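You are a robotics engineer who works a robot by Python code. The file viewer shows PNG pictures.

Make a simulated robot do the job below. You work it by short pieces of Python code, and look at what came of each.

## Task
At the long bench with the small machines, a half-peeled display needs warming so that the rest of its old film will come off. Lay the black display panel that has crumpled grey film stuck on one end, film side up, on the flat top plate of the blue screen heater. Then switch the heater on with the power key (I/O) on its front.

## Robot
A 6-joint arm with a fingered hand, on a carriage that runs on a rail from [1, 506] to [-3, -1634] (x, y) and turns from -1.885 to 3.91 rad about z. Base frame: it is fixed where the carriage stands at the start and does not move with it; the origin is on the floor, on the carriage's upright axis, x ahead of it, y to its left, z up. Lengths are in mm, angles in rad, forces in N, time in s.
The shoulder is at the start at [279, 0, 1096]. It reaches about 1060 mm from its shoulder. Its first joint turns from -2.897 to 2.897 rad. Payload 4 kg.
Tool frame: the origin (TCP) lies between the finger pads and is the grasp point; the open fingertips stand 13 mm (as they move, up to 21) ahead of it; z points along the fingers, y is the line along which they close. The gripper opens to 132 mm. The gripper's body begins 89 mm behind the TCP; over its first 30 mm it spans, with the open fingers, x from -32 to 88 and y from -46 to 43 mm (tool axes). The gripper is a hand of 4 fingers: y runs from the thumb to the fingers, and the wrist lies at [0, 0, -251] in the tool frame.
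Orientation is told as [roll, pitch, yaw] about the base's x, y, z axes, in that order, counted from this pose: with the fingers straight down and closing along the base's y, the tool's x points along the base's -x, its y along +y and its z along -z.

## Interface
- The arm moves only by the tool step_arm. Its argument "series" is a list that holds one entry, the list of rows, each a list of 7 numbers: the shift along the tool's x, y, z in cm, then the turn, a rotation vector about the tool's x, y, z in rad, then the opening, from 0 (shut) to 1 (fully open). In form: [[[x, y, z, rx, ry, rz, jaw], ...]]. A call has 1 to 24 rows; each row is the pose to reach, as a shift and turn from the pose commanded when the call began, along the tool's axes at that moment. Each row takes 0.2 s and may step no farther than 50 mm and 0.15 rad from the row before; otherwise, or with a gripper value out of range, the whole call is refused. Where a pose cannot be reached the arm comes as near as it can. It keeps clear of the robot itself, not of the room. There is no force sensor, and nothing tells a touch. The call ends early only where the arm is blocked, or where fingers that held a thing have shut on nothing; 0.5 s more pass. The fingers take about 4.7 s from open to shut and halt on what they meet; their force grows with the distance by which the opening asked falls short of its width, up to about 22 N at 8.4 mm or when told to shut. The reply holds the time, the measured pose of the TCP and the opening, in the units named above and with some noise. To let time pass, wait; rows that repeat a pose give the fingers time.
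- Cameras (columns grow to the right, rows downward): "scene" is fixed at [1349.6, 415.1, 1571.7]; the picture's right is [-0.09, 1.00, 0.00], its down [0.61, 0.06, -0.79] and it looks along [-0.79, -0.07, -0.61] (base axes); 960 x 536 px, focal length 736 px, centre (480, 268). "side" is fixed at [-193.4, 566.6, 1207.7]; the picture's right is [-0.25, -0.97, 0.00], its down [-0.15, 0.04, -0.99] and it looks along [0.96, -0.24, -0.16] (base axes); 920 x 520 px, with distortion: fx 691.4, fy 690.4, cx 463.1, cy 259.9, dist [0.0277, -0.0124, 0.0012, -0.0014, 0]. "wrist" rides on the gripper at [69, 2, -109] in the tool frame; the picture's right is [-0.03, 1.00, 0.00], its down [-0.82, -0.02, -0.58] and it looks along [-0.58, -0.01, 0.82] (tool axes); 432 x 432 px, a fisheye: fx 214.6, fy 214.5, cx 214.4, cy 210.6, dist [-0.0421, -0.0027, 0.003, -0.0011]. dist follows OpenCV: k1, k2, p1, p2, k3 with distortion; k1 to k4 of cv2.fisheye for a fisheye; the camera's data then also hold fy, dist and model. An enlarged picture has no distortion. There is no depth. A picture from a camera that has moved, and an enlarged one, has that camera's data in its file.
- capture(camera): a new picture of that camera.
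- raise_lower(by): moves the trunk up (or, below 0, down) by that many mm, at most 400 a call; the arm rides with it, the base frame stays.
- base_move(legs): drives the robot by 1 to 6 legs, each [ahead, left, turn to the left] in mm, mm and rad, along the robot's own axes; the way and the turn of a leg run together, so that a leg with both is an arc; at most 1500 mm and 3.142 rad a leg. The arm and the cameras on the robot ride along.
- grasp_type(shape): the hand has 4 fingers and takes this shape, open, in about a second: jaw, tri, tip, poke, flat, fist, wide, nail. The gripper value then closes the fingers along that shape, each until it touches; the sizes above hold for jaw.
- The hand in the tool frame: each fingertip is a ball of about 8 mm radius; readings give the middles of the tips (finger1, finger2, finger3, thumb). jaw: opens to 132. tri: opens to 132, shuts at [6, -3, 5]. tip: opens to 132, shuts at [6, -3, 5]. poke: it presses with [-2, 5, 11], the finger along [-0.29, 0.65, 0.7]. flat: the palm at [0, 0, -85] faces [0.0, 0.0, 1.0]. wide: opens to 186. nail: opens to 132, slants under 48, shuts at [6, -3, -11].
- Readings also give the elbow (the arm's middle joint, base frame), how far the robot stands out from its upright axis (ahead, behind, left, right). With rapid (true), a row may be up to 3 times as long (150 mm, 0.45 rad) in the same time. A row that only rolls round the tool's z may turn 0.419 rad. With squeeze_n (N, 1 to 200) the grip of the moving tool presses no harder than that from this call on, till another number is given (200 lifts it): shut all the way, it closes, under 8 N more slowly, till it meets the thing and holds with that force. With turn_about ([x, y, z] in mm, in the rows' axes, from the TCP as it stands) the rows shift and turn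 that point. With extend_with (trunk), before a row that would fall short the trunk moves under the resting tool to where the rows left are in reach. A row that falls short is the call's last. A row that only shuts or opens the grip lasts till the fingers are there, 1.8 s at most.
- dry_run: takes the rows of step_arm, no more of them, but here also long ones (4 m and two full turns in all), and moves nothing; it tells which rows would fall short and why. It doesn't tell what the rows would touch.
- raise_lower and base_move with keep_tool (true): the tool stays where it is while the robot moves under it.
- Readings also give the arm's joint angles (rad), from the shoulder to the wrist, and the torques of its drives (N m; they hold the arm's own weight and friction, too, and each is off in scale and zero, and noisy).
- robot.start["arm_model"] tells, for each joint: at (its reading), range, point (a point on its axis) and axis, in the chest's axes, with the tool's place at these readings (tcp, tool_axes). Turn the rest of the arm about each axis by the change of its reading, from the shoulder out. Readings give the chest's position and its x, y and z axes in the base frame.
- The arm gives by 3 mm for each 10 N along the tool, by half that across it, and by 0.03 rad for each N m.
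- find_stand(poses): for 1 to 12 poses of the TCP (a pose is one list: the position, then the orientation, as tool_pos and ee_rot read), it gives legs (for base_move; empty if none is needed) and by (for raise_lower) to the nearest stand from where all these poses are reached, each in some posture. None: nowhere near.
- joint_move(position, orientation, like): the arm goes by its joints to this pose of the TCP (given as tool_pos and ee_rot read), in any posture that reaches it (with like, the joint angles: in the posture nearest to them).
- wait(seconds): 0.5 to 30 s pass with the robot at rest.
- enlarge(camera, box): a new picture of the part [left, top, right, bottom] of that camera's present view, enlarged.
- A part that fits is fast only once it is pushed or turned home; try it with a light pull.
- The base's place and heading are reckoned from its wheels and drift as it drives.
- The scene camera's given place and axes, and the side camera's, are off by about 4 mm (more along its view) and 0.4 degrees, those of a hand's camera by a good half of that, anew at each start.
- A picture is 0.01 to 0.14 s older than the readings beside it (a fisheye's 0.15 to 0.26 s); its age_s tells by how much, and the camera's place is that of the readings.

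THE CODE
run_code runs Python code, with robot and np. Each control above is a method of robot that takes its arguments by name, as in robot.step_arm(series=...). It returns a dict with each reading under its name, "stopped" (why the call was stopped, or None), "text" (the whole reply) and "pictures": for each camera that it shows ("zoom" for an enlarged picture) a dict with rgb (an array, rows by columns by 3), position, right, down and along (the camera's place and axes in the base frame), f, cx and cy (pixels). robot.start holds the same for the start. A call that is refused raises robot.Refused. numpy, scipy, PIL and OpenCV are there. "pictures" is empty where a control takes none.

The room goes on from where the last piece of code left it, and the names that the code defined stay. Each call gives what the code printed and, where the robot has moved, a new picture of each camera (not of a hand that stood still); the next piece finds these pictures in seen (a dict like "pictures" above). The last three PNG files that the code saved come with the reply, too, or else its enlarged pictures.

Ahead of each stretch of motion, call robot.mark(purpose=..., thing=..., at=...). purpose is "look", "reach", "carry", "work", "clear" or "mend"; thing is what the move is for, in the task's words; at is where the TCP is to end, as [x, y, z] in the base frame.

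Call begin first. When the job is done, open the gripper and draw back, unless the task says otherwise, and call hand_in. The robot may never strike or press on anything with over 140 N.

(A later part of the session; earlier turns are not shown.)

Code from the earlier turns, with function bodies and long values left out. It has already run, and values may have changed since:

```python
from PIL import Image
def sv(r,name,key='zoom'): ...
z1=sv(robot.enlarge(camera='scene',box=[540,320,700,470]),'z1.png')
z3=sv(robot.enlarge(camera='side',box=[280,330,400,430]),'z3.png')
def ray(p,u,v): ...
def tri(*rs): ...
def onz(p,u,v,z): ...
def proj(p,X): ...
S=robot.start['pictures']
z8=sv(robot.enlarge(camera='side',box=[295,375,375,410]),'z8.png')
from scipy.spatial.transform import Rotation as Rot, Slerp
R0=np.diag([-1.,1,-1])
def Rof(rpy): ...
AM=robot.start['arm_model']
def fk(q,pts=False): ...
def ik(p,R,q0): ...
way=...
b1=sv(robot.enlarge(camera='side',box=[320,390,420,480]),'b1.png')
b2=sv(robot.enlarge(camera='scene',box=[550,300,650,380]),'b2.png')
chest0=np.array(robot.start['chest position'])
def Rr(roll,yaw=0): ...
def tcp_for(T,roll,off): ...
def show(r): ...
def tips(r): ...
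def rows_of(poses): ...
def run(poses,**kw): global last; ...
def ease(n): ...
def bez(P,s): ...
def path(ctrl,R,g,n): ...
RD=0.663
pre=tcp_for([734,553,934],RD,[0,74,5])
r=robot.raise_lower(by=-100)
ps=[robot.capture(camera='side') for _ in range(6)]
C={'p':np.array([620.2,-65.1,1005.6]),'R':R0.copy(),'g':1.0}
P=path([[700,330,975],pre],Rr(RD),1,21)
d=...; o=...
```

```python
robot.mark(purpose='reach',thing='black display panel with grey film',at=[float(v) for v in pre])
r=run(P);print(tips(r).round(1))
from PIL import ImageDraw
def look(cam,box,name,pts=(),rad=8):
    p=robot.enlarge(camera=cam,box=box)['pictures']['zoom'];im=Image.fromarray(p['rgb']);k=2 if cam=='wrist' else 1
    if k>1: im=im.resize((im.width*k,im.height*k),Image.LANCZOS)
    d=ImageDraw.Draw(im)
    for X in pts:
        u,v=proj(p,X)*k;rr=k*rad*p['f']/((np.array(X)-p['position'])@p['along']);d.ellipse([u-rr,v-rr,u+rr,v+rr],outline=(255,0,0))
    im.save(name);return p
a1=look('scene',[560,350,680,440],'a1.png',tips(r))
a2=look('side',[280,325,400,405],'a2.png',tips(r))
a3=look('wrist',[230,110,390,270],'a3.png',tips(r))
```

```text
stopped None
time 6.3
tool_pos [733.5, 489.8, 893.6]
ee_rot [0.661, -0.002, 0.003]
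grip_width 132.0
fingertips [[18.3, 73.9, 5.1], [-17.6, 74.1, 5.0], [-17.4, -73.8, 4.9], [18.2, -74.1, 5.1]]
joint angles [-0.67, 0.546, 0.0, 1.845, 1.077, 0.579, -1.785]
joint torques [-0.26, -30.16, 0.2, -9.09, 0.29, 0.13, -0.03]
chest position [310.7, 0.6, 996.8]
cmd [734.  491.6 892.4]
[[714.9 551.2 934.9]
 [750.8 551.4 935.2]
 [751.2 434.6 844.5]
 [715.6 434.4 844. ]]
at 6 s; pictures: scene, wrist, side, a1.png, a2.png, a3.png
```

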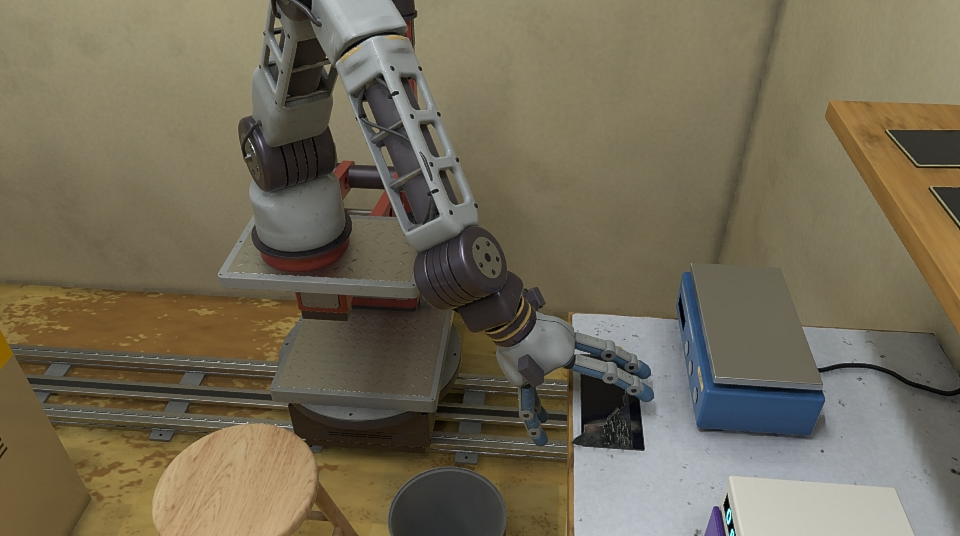

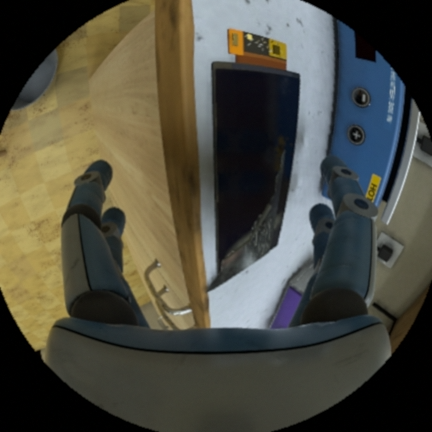

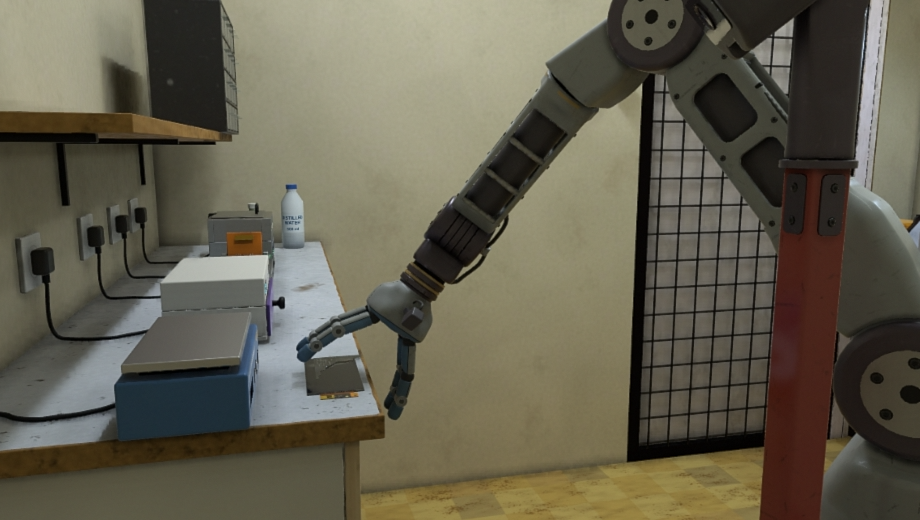

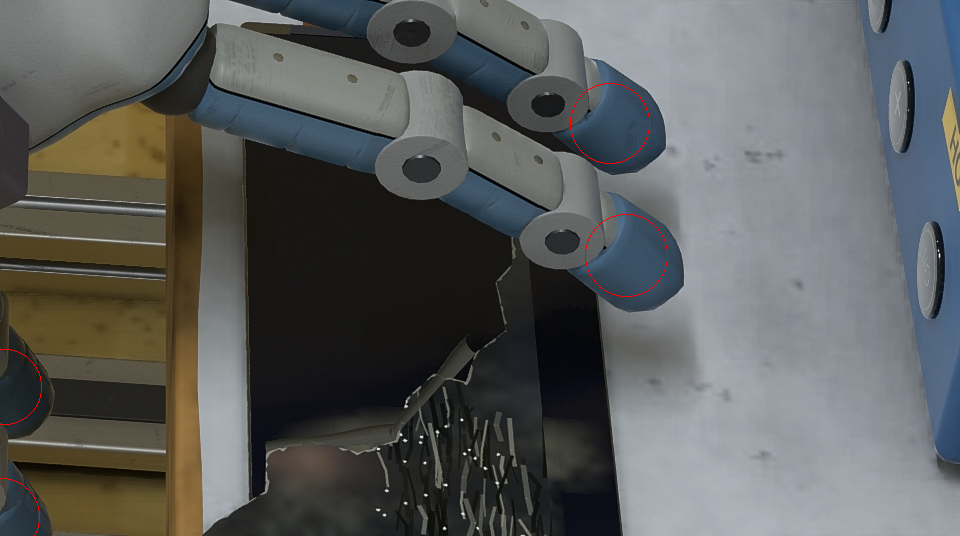

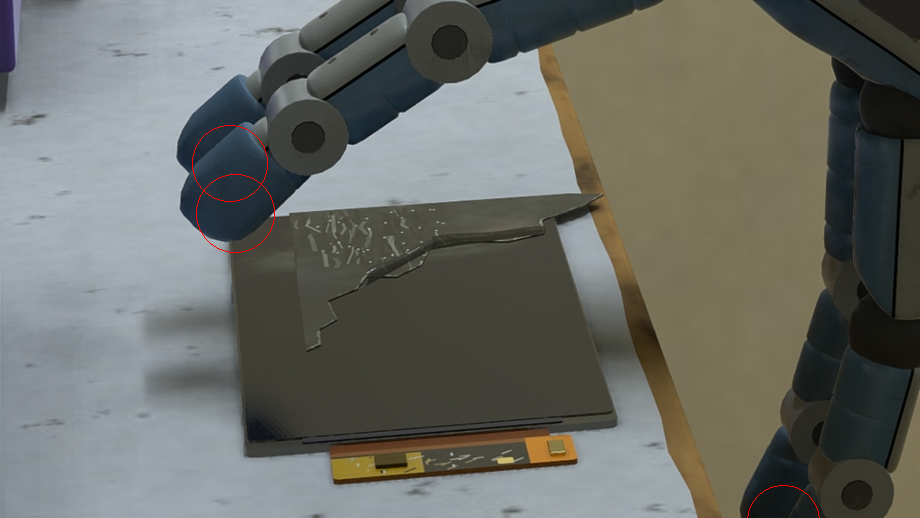

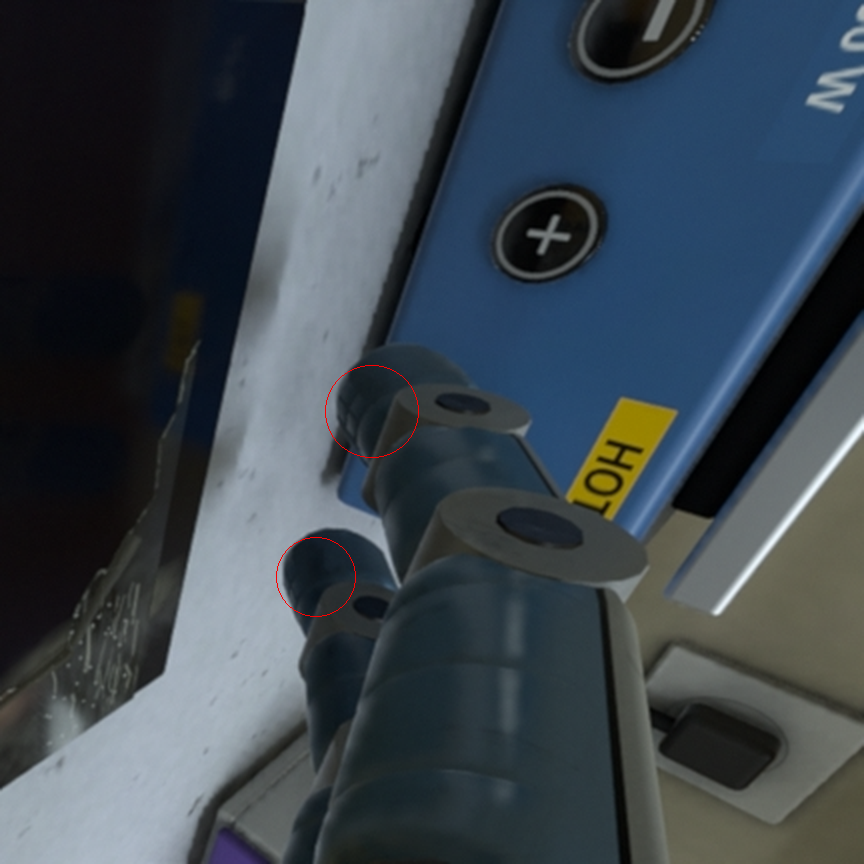

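```python
print(tri(ray(a1,623,131),ray(a2,221,201)),tri(ray(a1,640,268),ray(a2,217,150)))
print(tips(r).round(1))
# wrist check on known points
W=seen['wrist']
for n,X,uv,p in [('plus',[700.8,611.5,931.8],(548/2,235/2),a3),('corner',[808.2,550.9,904.5],(165/2,672/2),a3),('film pt',[713.9,537.5,905.1],(199/2,341/2),a3)]:
    o,d=ray(p,*uv);X=np.array(X);print(n,(o+d*((X-o)@d)-X).round(1),d.round(2))
a4=look('wrist',[150,10,330,130],'a4.png',[[661.2,480.7,904],[660.4,551.5,904],[648.1,524.9,904],[647.7,493.6,903.9]],rad=1)
```

```text
(array([718.4, 553.6, 936.7]), [0.4, 0.4]) (array([755.4, 553.6, 937. ]), [0.3, 0.3])
[[714.9 551.2 934.9]
 [750.8 551.4 935.2]
 [751.2 434.6 844.5]
 [715.6 434.4 844. ]]
plus [-5.8  1.4  1.7] [ 0.16  0.96 -0.24]
corner [-4.4  4.8  0.1] [ 0.68  0.64 -0.36]
film pt [-6.4  2.8  0.6] [ 0.3   0.8  -0.51]
at 6 s; pictures: a4.png
```

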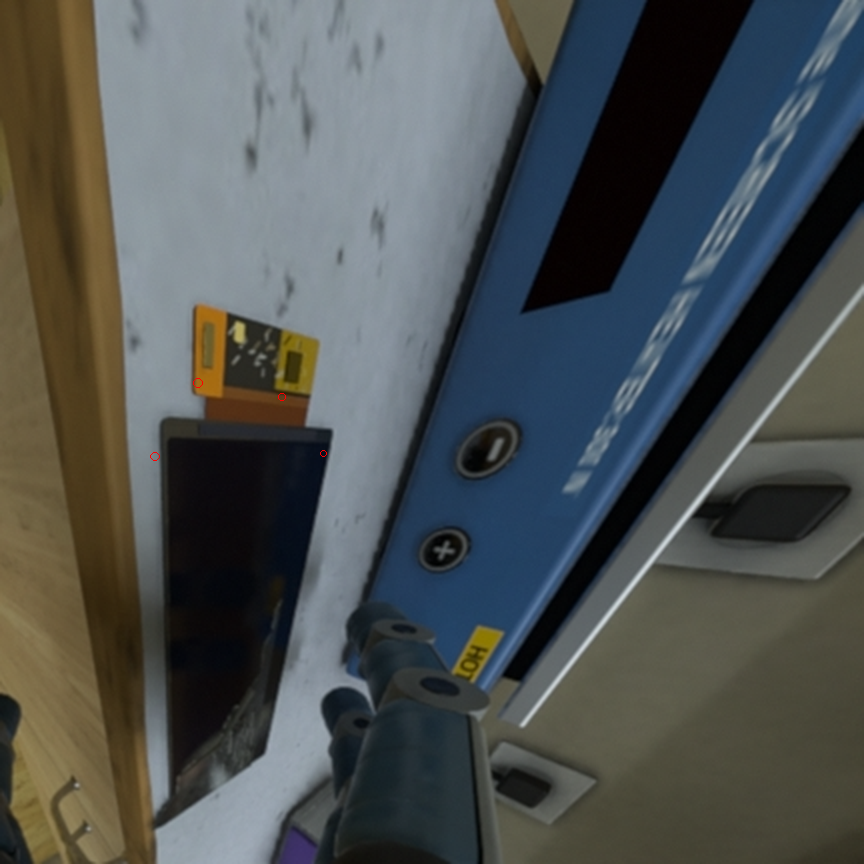

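```python
C['p']=np.array([733.6,490.1,893.4]);C['R']=Rof([0.662,-0.001,0.002])
OFF=[0,74,5]
dn=tcp_for([729,561,907.2],RD,OFF);en=tcp_for([729,515.8,907.2],RD,OFF)
robot.mark(purpose='reach',thing='black display panel with grey film',at=[float(v) for v in dn])
r=run(path([dn+[0,1,14],dn],Rr(RD),1,6));print(tips(r).round(1))
a2=look('side',[270,345,390,415],'a2.png',tips(r))
a3=look('wrist',[270,130,380,240],'a3.png')
```

```text
stopped None
time 7.9
tool_pos [730.3, 499.8, 864.9]
ee_rot [0.665, -0.002, 0.0]
grip_width 132.1
fingertips [[17.9, 74.8, 4.5], [-17.4, 75.3, 5.1], [-17.4, -73.8, 4.9], [18.2, -74.1, 5.1]]
joint angles [-0.688, 0.595, 0.0, 1.852, 1.169, 0.545, -1.876]
joint torques [-0.05, -28.92, 0.26, -8.32, 0.15, 0.05, -0.04]
chest position [310.7, 0.6, 996.8]
cmd [729.  499.6 865.6]
[[712.3 561.4 907.5]
 [747.6 562.2 907.4]
 [747.8 444.7 815.5]
 [712.2 444.6 815.1]]
at 8 s; pictures: scene, wrist, side, a2.png, a3.png
```

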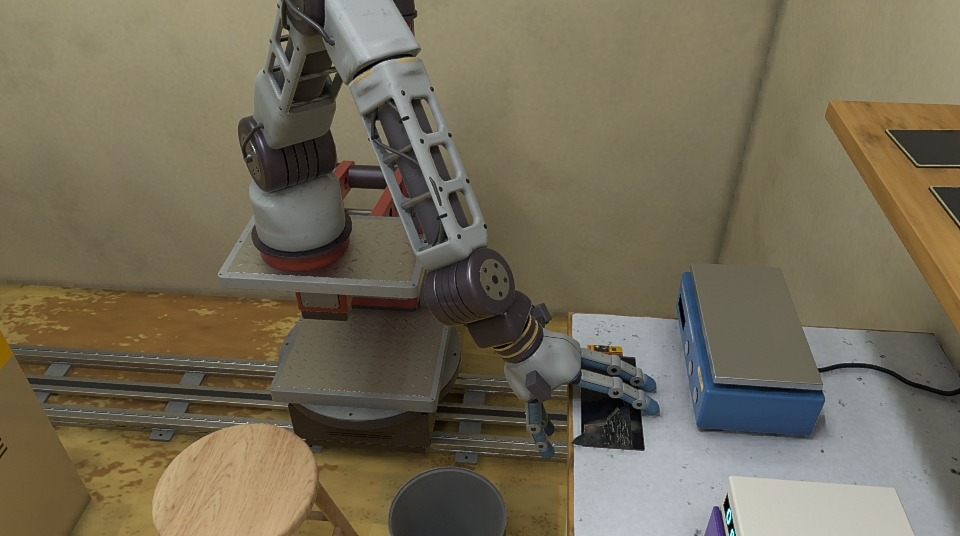

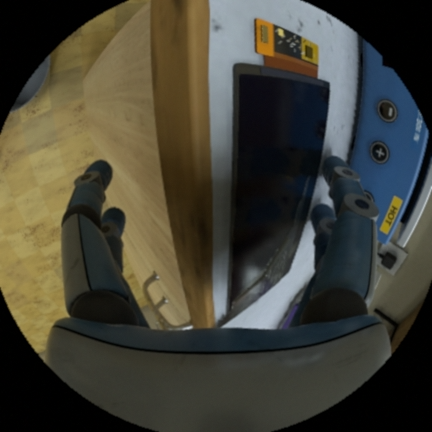

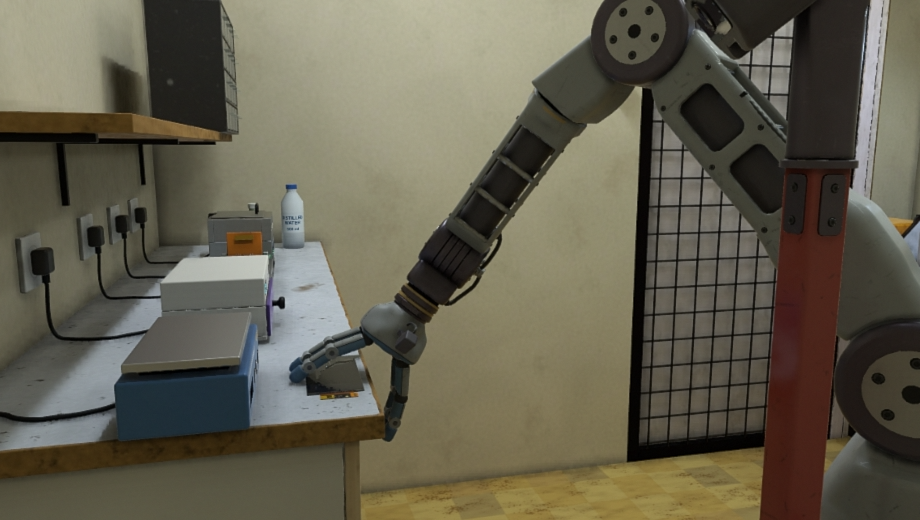

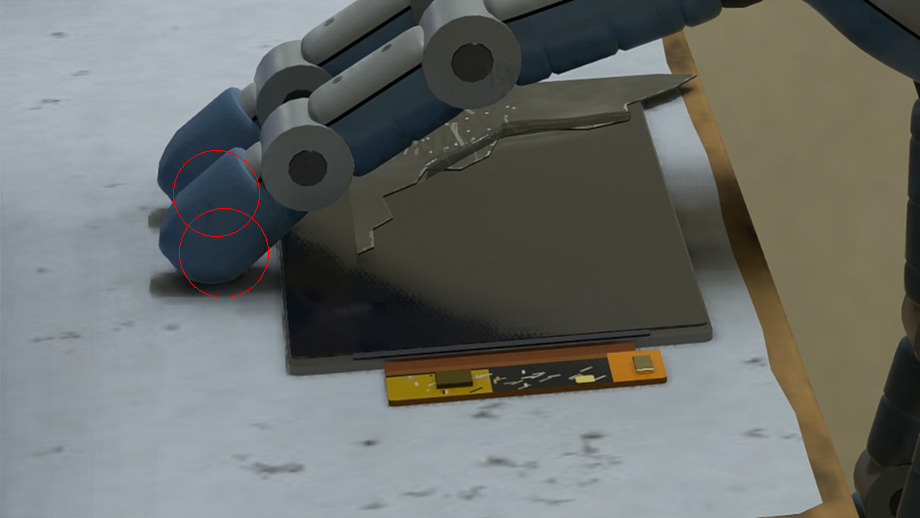

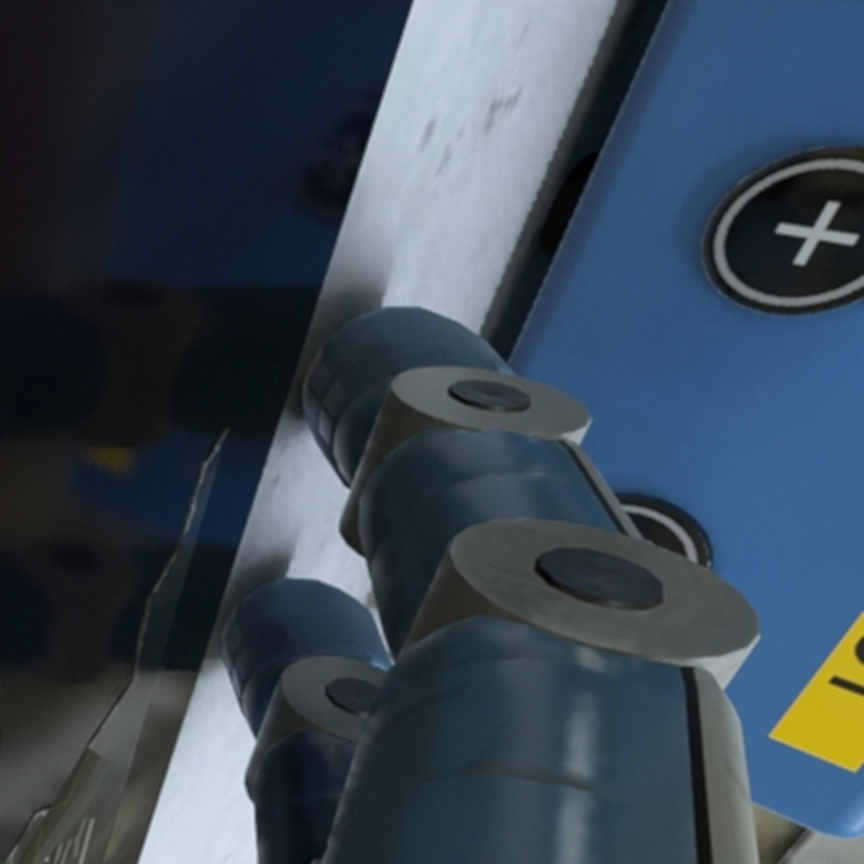

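```python
en=tcp_for([729,515.8,907.2],RD,OFF)
robot.mark(purpose='work',thing='black display panel with grey film',at=[float(v) for v in en])
r=run(path([en],Rr(RD),1,9));print(tips(r).round(1))
a1=look('scene',[520,330,680,460],'a1.png')
a2=look('side',[300,345,420,415],'a2.png')
```

```text
stopped None
time 10.2
tool_pos [730.1, 455.5, 865.2]
ee_rot [0.669, -0.003, 0.002]
grip_width 131.6
fingertips [[17.9, 73.3, 4.7], [-17.4, 75.3, 5.1], [-17.4, -73.8, 4.9], [18.2, -74.1, 5.1]]
joint angles [-0.62, 0.55, 0.0, 1.943, 1.215, 0.567, -1.991]
joint torques [1.34, -25.34, 0.25, -6.72, -0.13, 0.05, -0.06]
chest position [310.6, 0.6, 996.9]
cmd [729.  454.4 865.6]
[[712.  515.9 906.9]
 [747.2 517.8 908. ]
 [747.8 400.7 815.6]
 [712.2 400.5 815.2]]
at 10 s; pictures: scene, wrist, side, a1.png, a2.png
```

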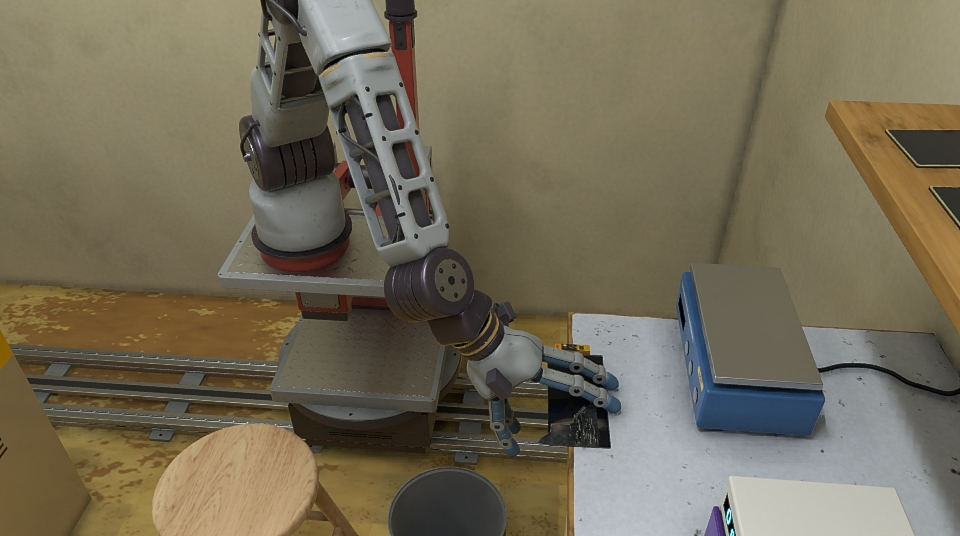

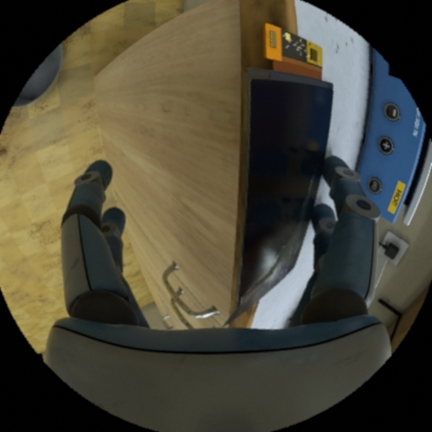

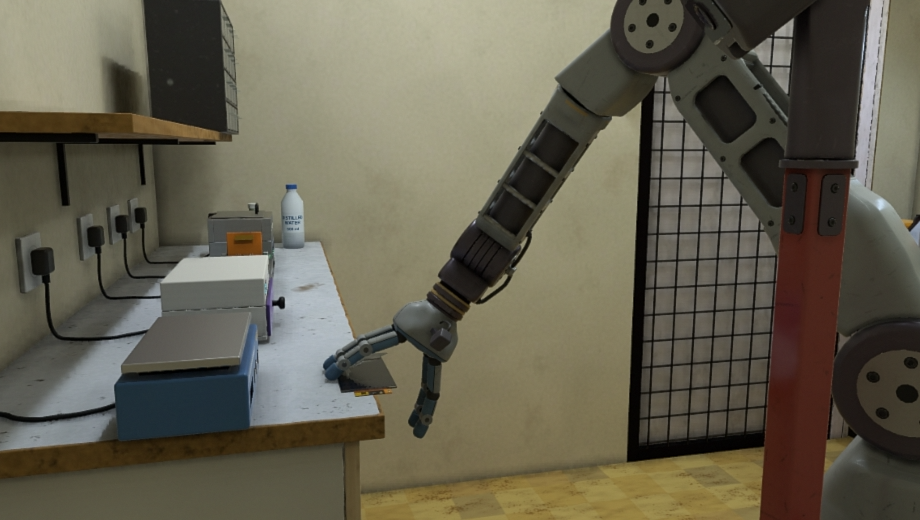

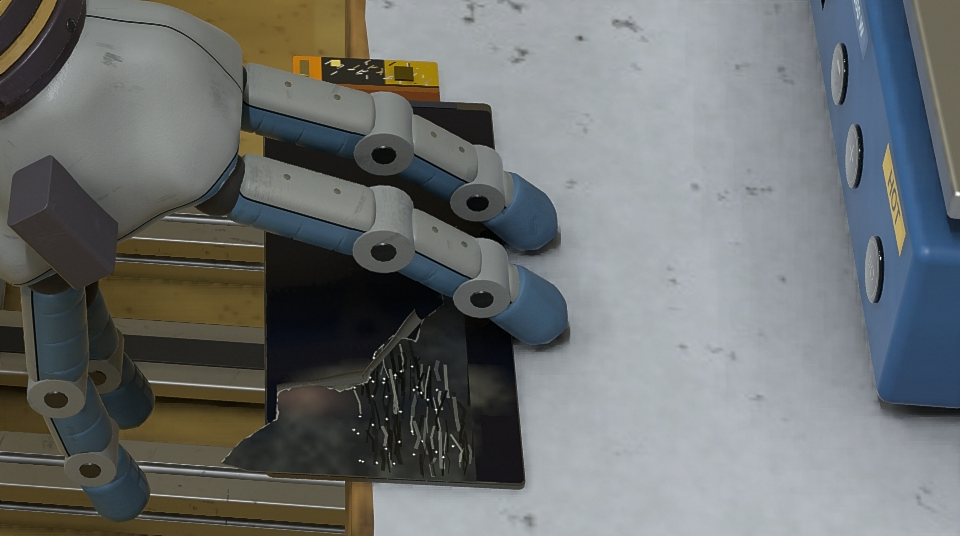

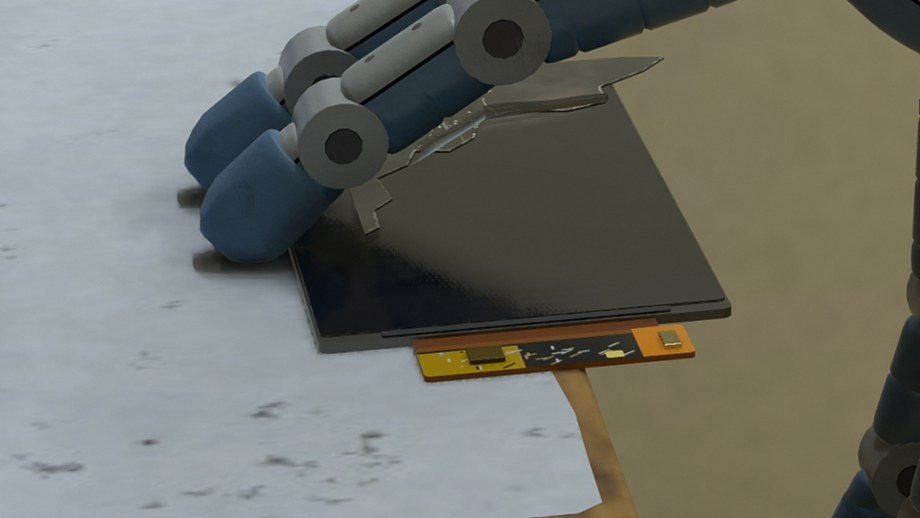

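```python
print('(-x,+y)',tri(ray(a1,490,104),ray(a2,319,339)))
print('(+x,+y)',onz(a1,524,484,904.5))
print('(+x,-y)',onz(a1,266,420,904.5),onz(a1,264,270,904.5))
print('(-x,-y)',onz(a2,730,303,904))
print('bench edge',onz(a1,350,500,901),onz(a1,350,20,900.5),onz(a2,585,369,901))
print('film tip',tri(ray(a1,223,461),ray(a2,663,58)))
```

```text
(-x,+y) (array([661.3, 509.6, 904.5]), [0.0, 0.0])
(+x,+y) [808.2 513.1 904.5]
(+x,-y) [792.4 442.6 904.5] [736.7 441.  904.5]
(-x,-y) [663.6 437.9 904. ]
bench edge [815.1 466.1 901. ] [622.6 466.8 900.5] [645.  465.9 901. ]
film tip (array([808.7, 430.1, 905.7]), [1.0, 1.0])
at 10 s; pictures: none, as the robot has not moved
```

```python
YAW=0.02
n=20;P=[]
for i,s in enumerate(ease(n)):
    t=(i+1)/n;w=132+(26-132)*t;roll=RD+(np.pi/2-RD)*s
    T=np.array([729,515.8+(448-515.8)*s,907.2+(922.3-907.2)*min(1,1-(1-min(1,t*4))**2)])
    R=Rr(roll,YAW*s);p=T-R@[0,w/2+8,5];P.append((p,R,w/132))
robot.mark(purpose='reach',thing='black display panel with grey film',at=[729,449.5,901.3])
d=robot.dry_run(series=[rows_of(P)])['text'];print(d)
if d.startswith('every row'):
    r=run(P);print(tips(r).round(1))
    a1=look('scene',[500,330,660,460],'a1.png')
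    a2=look('side',[325,340,455,420],'a2.png')
    a3=look('wrist',[150,100,280,230],'a3.png')
```

```text
every row is in reach
fingertips at the last pose, as now bent (base frame): [[712.0, 450.0, 974.0], [747.0, 450.0, 975.0], [747.0, 450.0, 826.0], [711.0, 450.0, 826.0]]
stopped None
time 14.7
tool_pos [729.0, 445.7, 899.9]
ee_rot [1.566, 0.003, 0.018]
grip_width 22.9
fingertips [[18.4, 15.3, 3.6], [-17.0, 15.4, 3.3], [-18.2, -16.1, 3.1], [18.1, -18.0, 4.0]]
joint angles [-0.429, 0.82, 0.0, 2.08, 1.969, 1.473, -2.916]
joint torques [0.03, -31.61, 0.31, -5.42, 0.12, 1.4, -0.01]
chest position [310.7, 0.6, 996.8]
cmd [729.1 443.  901.3]
[[710.6 449.  915.2]
 [746.  449.4 915.2]
 [747.1 449.  883.7]
 [710.8 449.3 881.9]]
at 15 s; pictures: scene, wrist, side, a1.png, a2.png, a3.png
```

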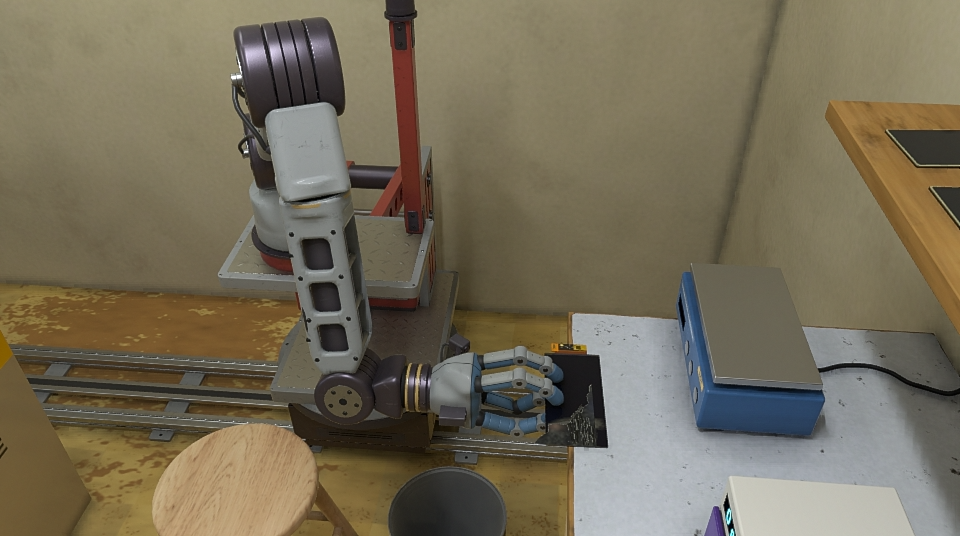

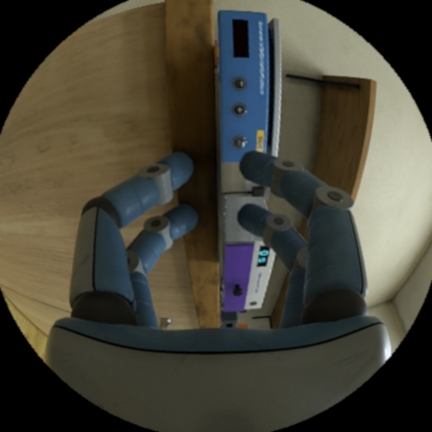

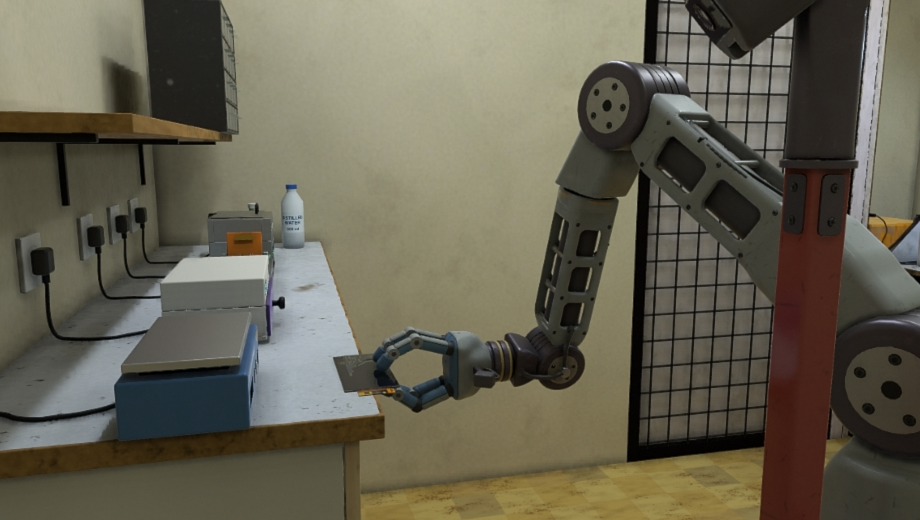

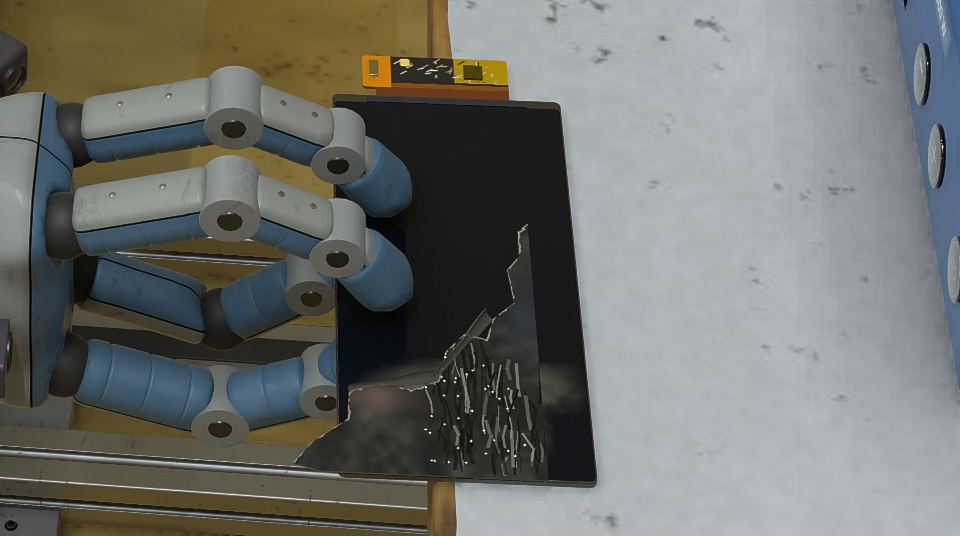

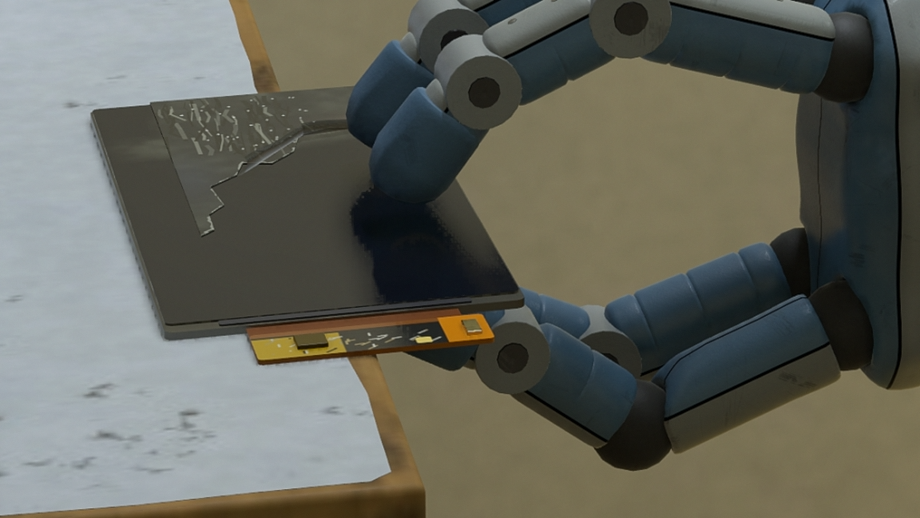

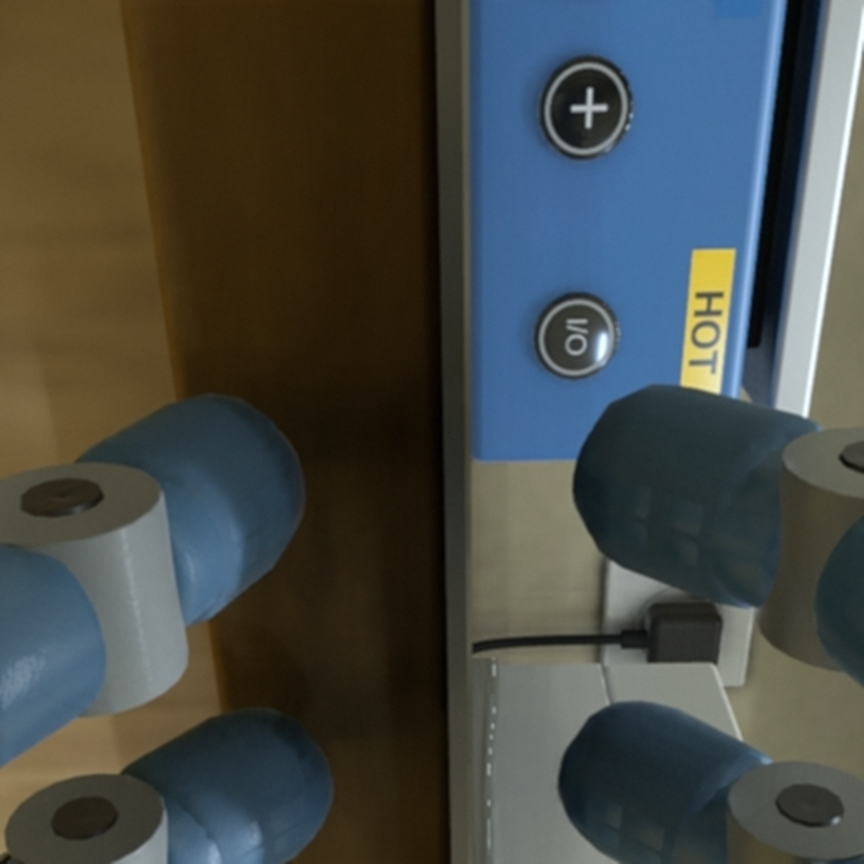

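```python
print(r['text'])
print('tip1',tri(ray(a1,384,190),ray(a2,409,165)),'end',onz(a1,412,190,917))
print('panel',tri(ray(a1,333,96),ray(a2,523,293)),tri(ray(a1,560,103),ray(a2,164,328)),onz(a1,596,483,904.5))
kray=ray(a3,576/2,336/2);o,d=kray;print('key by wrist',o+d*(610.5-o[1])/d[1])
```

```text
time: 14.7
tool_pos: [729.0, 445.7, 899.9]
ee_rot: [1.566, 0.003, 0.018]
grip_width: 22.9
shape: jaw
fingertips: [[18.4, 15.3, 3.6], [-17.0, 15.4, 3.3], [-18.2, -16.1, 3.1], [18.1, -18.0, 4.0]]
joint angles: [-0.429, 0.82, 0.0, 2.08, 1.969, 1.473, -2.916]
joint torques: [0.03, -31.61, 0.31, -5.42, 0.12, 1.4, -0.01]
elbow: [615.2, 139.9, 1260.4]
joints allow a turn about the tool's z of: [5.934, 0.0]
trunk travel left (down, up): [-312.0, 317.0]
robot x, y, heading: [-2.1, -0.7, -0.003]
stands out: [781.0, 300.0, 736.0, 1864.0]
chest position: [310.7, 0.6, 996.8]
chest axes: [[1.0, 0.0, 0.0], [0.0, 1.0, 0.0], [0.0, 0.0, 1.0]]
tip1 (array([715. , 450.4, 916.6]), [0.6, 0.6]) end [714.8 459.2 917. ]
panel (array([664.2, 434.6, 904.3]), [0.8, 0.8]) (array([661.1, 505.7, 904.4]), [0.1, 0.1]) [808.1 510.3 904.5]
key by wrist [740.2506381  610.5        932.61756254]
at 15 s; pictures: none, as the robot has not moved
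```

```python
g=C['p']+[0,0.8,1.6]
robot.mark(purpose='reach',thing='black display panel with grey film',at=[729,446.5,901.5])
r=run([(g,C['R'],20/132),(g,C['R'],0)],squeeze_n=16);print(tips(r).round(1))
a1=look('scene',[500,330,660,460],'a1.png')
a2=look('side',[325,340,455,420],'a2.png')
a3=look('wrist',[150,120,280,250],'a3.png')
```

```text
stopped None
time 16.2
tool_pos [729.2, 443.9, 901.8]
ee_rot [1.566, 0.001, 0.019]
grip_width 0.2
fingertips [[17.9, 6.9, 5.3], [-17.9, 6.5, 5.0], [-17.9, -6.5, 4.7], [18.0, -6.6, 5.0]]
joint angles [-0.429, 0.817, 0.0, 2.08, 1.969, 1.471, -2.915]
joint torques [0.03, -32.4, 0.34, -5.29, 0.17, 1.37, 0.02]
chest position [310.7, 0.6, 996.8]
cmd [729.1 443.8 902.9]
[[711.2 448.9 908.7]
 [747.  449.3 908.3]
 [747.  448.9 895.3]
 [711.1 448.5 895.2]]
at 16 s; pictures: scene, wrist, side, a1.png, a2.png, a3.png
```

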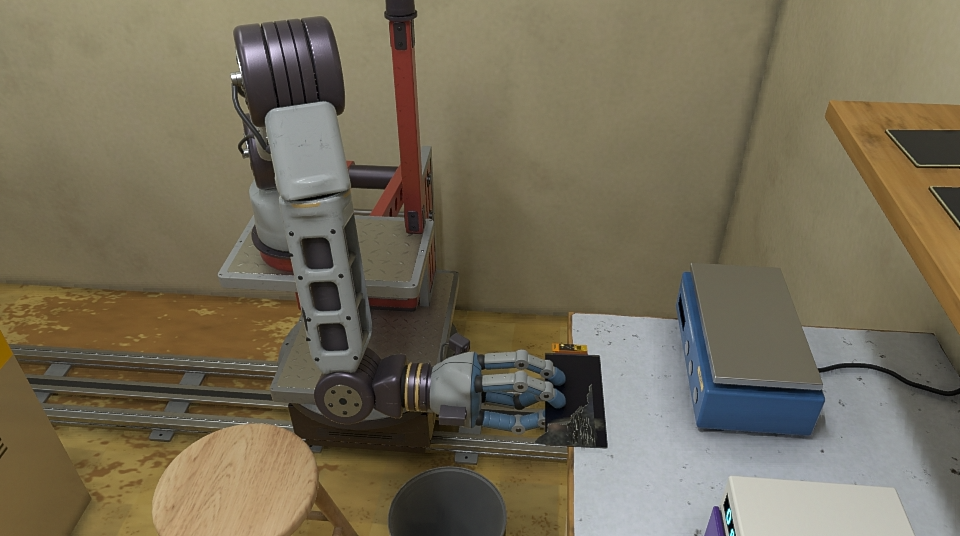

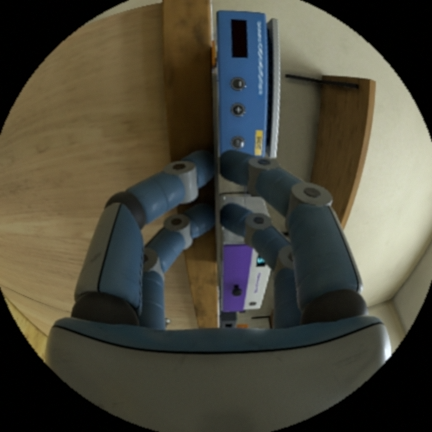

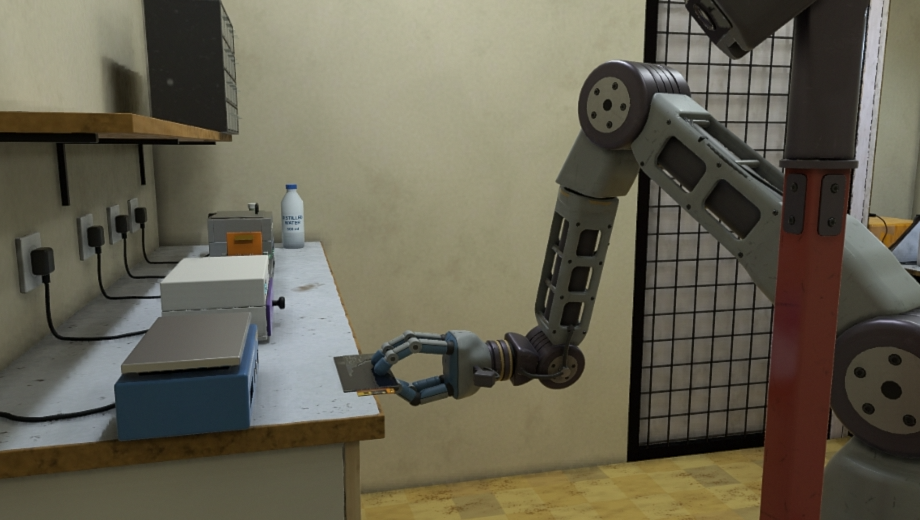

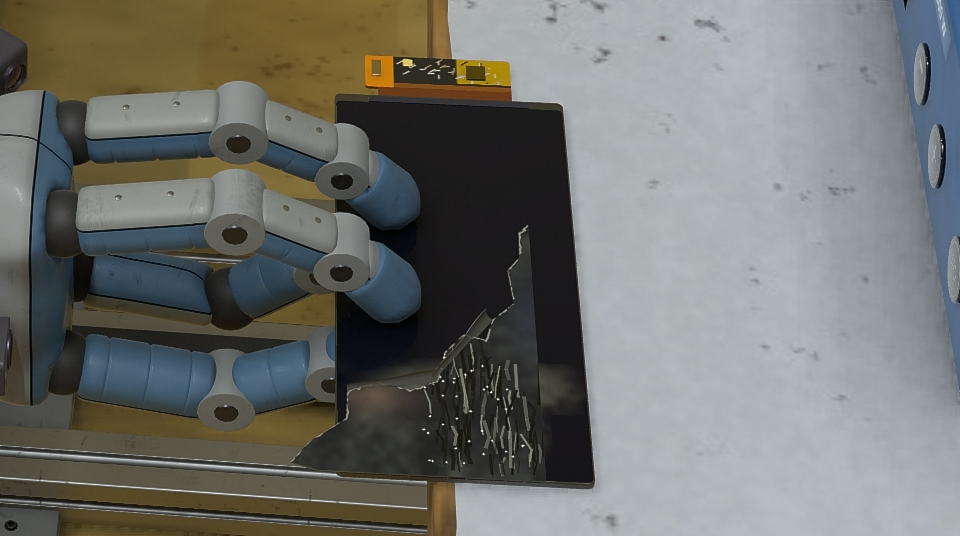

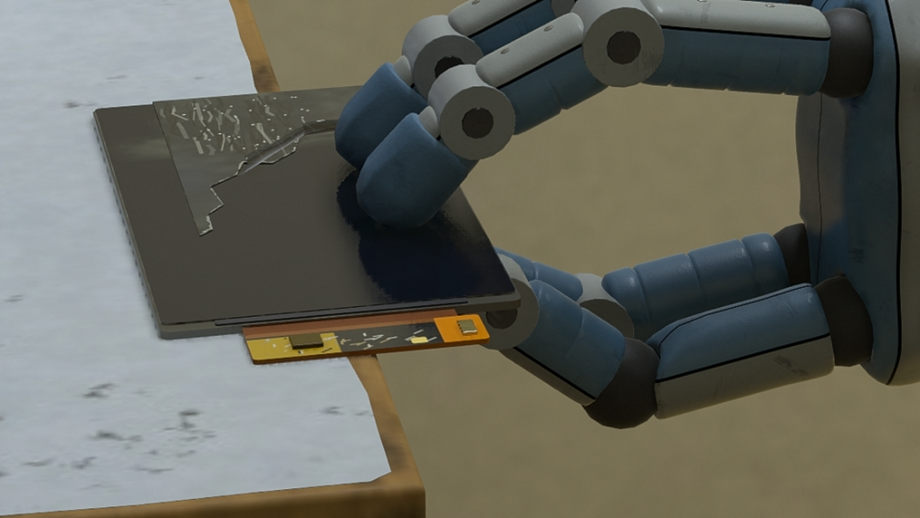

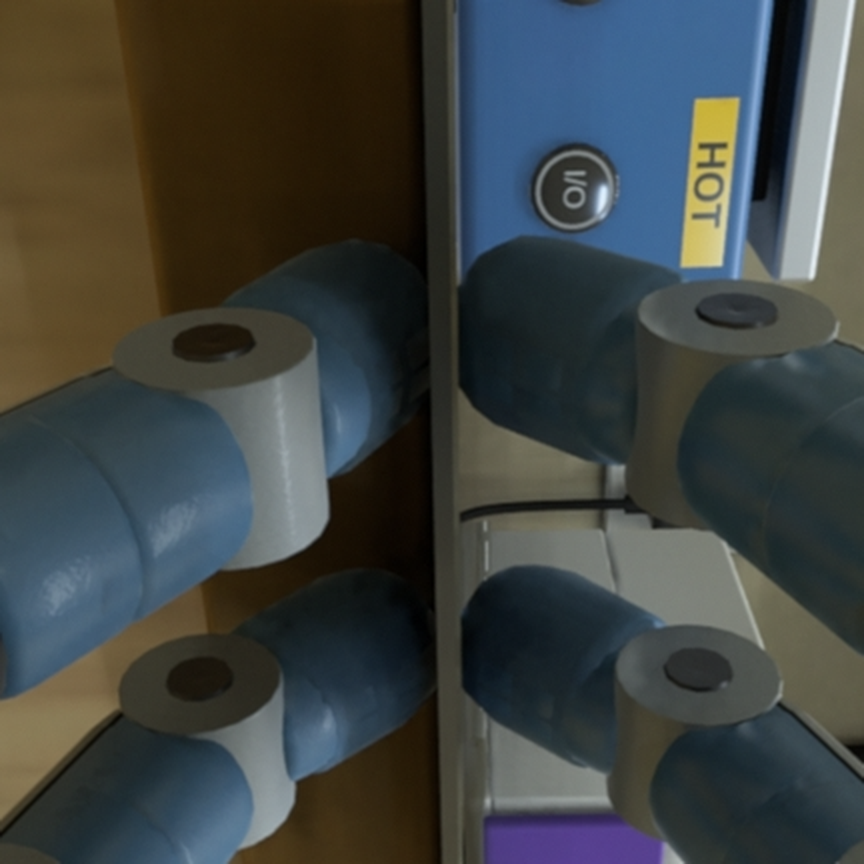

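```python
robot.mark(purpose='carry',thing='black display panel with grey film',at=[664,602,987])
r=run(path([C['p']+[0,0,24]],C['R'],0,5));print(tips(r).round(1))
a1=look('scene',[500,320,660,450],'a1.png')
a2=look('side',[325,325,455,405],'a2.png')
```

```text
stopped None
time 17.6
tool_pos [730.0, 446.3, 925.4]
ee_rot [1.566, 0.001, 0.018]
grip_width 0.2
fingertips [[17.8, 5.9, 4.9], [-18.4, 5.7, 3.5], [-18.1, -5.7, 3.9], [17.8, -5.9, 5.7]]
joint angles [-0.431, 0.763, 0.0, 2.091, 1.965, 1.454, -2.873]
joint torques [-0.01, -31.83, 0.31, -5.88, 0.19, 1.33, 0.02]
chest position [310.7, 0.6, 996.8]
cmd [729.1 443.8 926.9]
[[712.1 450.9 931.3]
 [748.3 450.2 931.1]
 [748.  450.5 919.7]
 [712.1 451.7 919.5]]
at 18 s; pictures: scene, wrist, side, a1.png, a2.png
```

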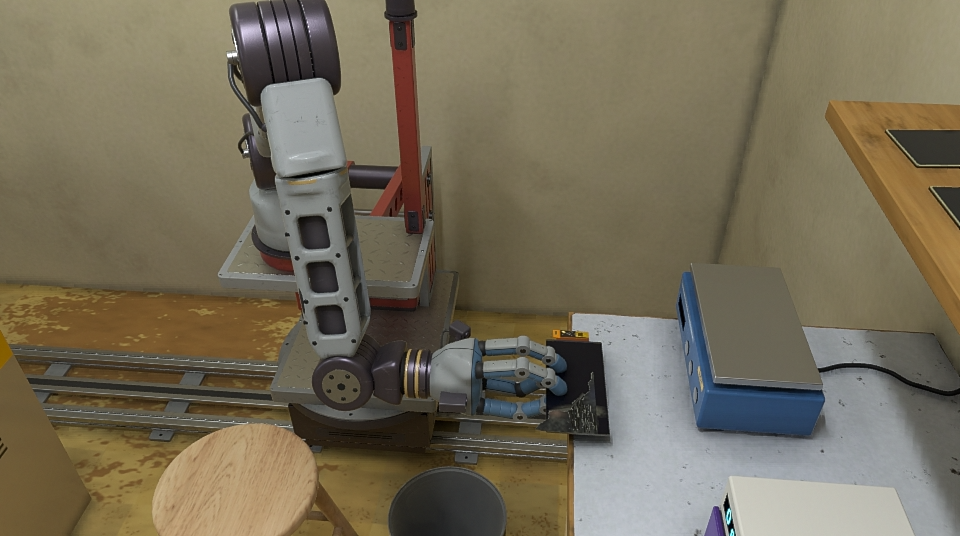

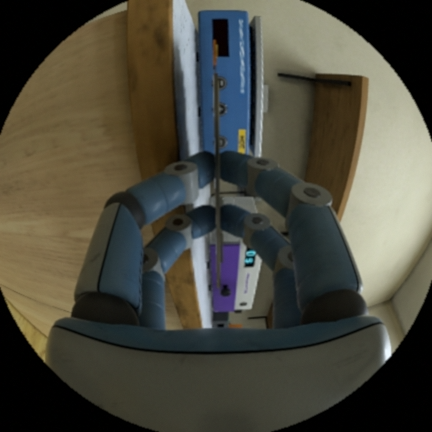

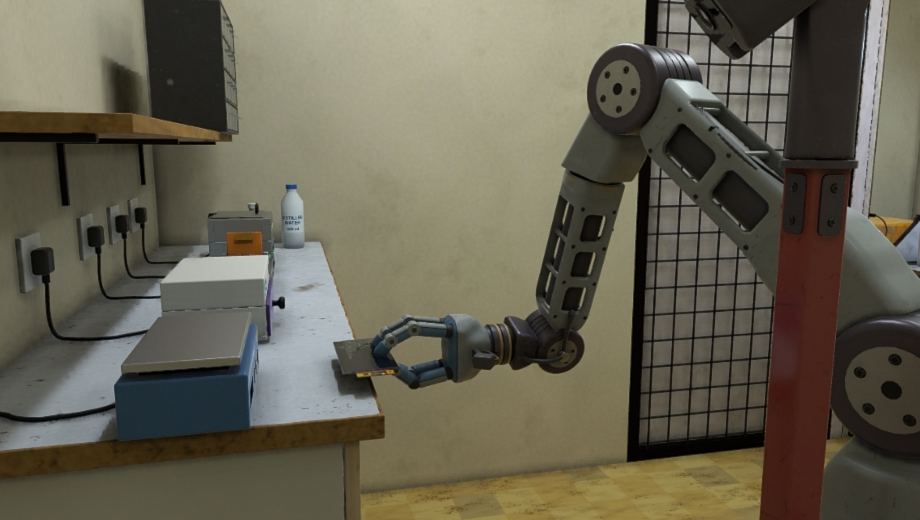

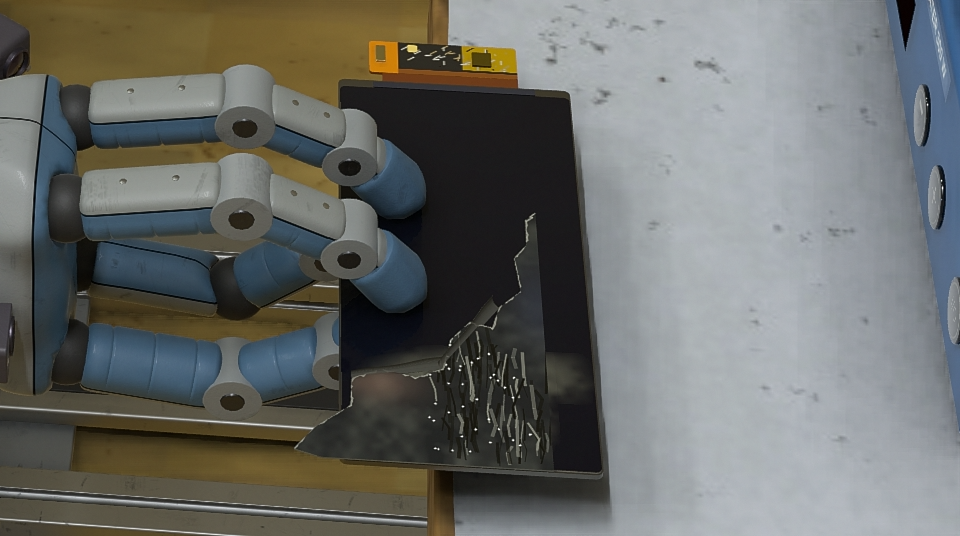

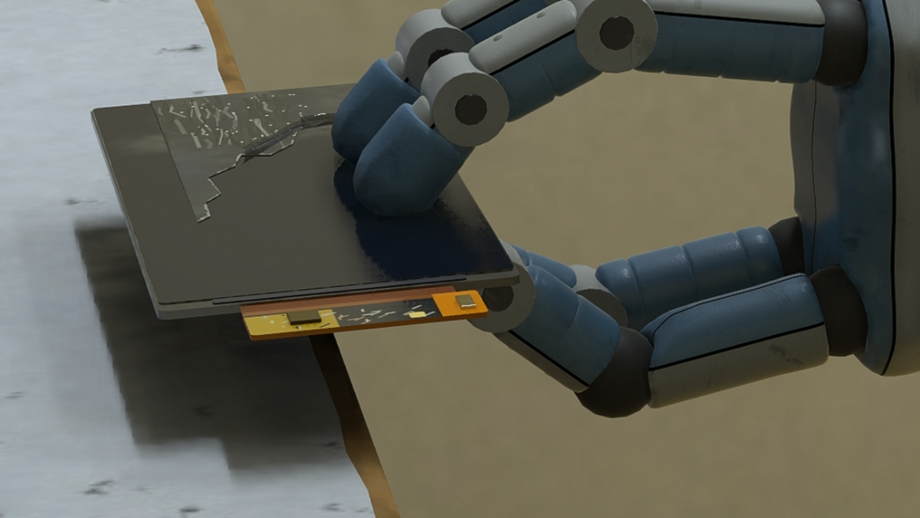

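```python
RP=Rr(np.pi/2,-0.012)
P=path([[727,447,1020],[672,570,1025],[664.6,597,997]],RP,0,16)
print(np.array([p for p,_,_ in P]).round())
r=run(P);print(tips(r).round(1))
a1=look('scene',[630,255,830,395],'a1.png')
a2=look('side',[175,305,305,395],'a2.png')
a3=look('wrist',[150,120,280,250],'a3.png')
```

```text
[[ 729.  444.  935.]
 [ 728.  446.  946.]
 [ 726.  450.  958.]
 [ 723.  457.  971.]
 [ 718.  467.  983.]
 [ 713.  480.  993.]
 [ 706.  495. 1001.]
 [ 699.  511. 1007.]
 [ 691.  529. 1011.]
 [ 684.  545. 1012.]
 [ 678.  560. 1011.]
 [ 673.  573. 1009.]
 [ 669.  583. 1006.]
 [ 667.  590. 1002.]
 [ 665.  594.  999.]
 [ 665.  597.  997.]]
stopped None
time 21.2
tool_pos [665.1, 599.1, 996.9]
ee_rot [1.574, 0.004, -0.014]
grip_width 0.2
fingertips [[17.8, 5.9, 4.9], [-18.4, 5.7, 3.5], [-18.1, -5.7, 3.9], [17.8, -5.9, 5.7]]
joint angles [-0.78, 0.644, 0.0, 2.023, 2.307, 1.241, -2.793]
joint torques [-0.11, -31.44, 0.28, -7.99, 0.31, 1.38, -0.01]
chest position [310.8, 0.6, 996.8]
cmd [664.6 597.  997. ]
[[ 647.4  604.2 1002.9]
 [ 683.6  602.3 1002.5]
 [ 683.2  602.8  991.1]
 [ 647.4  605.1  991.1]]
at 21 s; pictures: scene, wrist, side, a1.png, a2.png, a3.png
```

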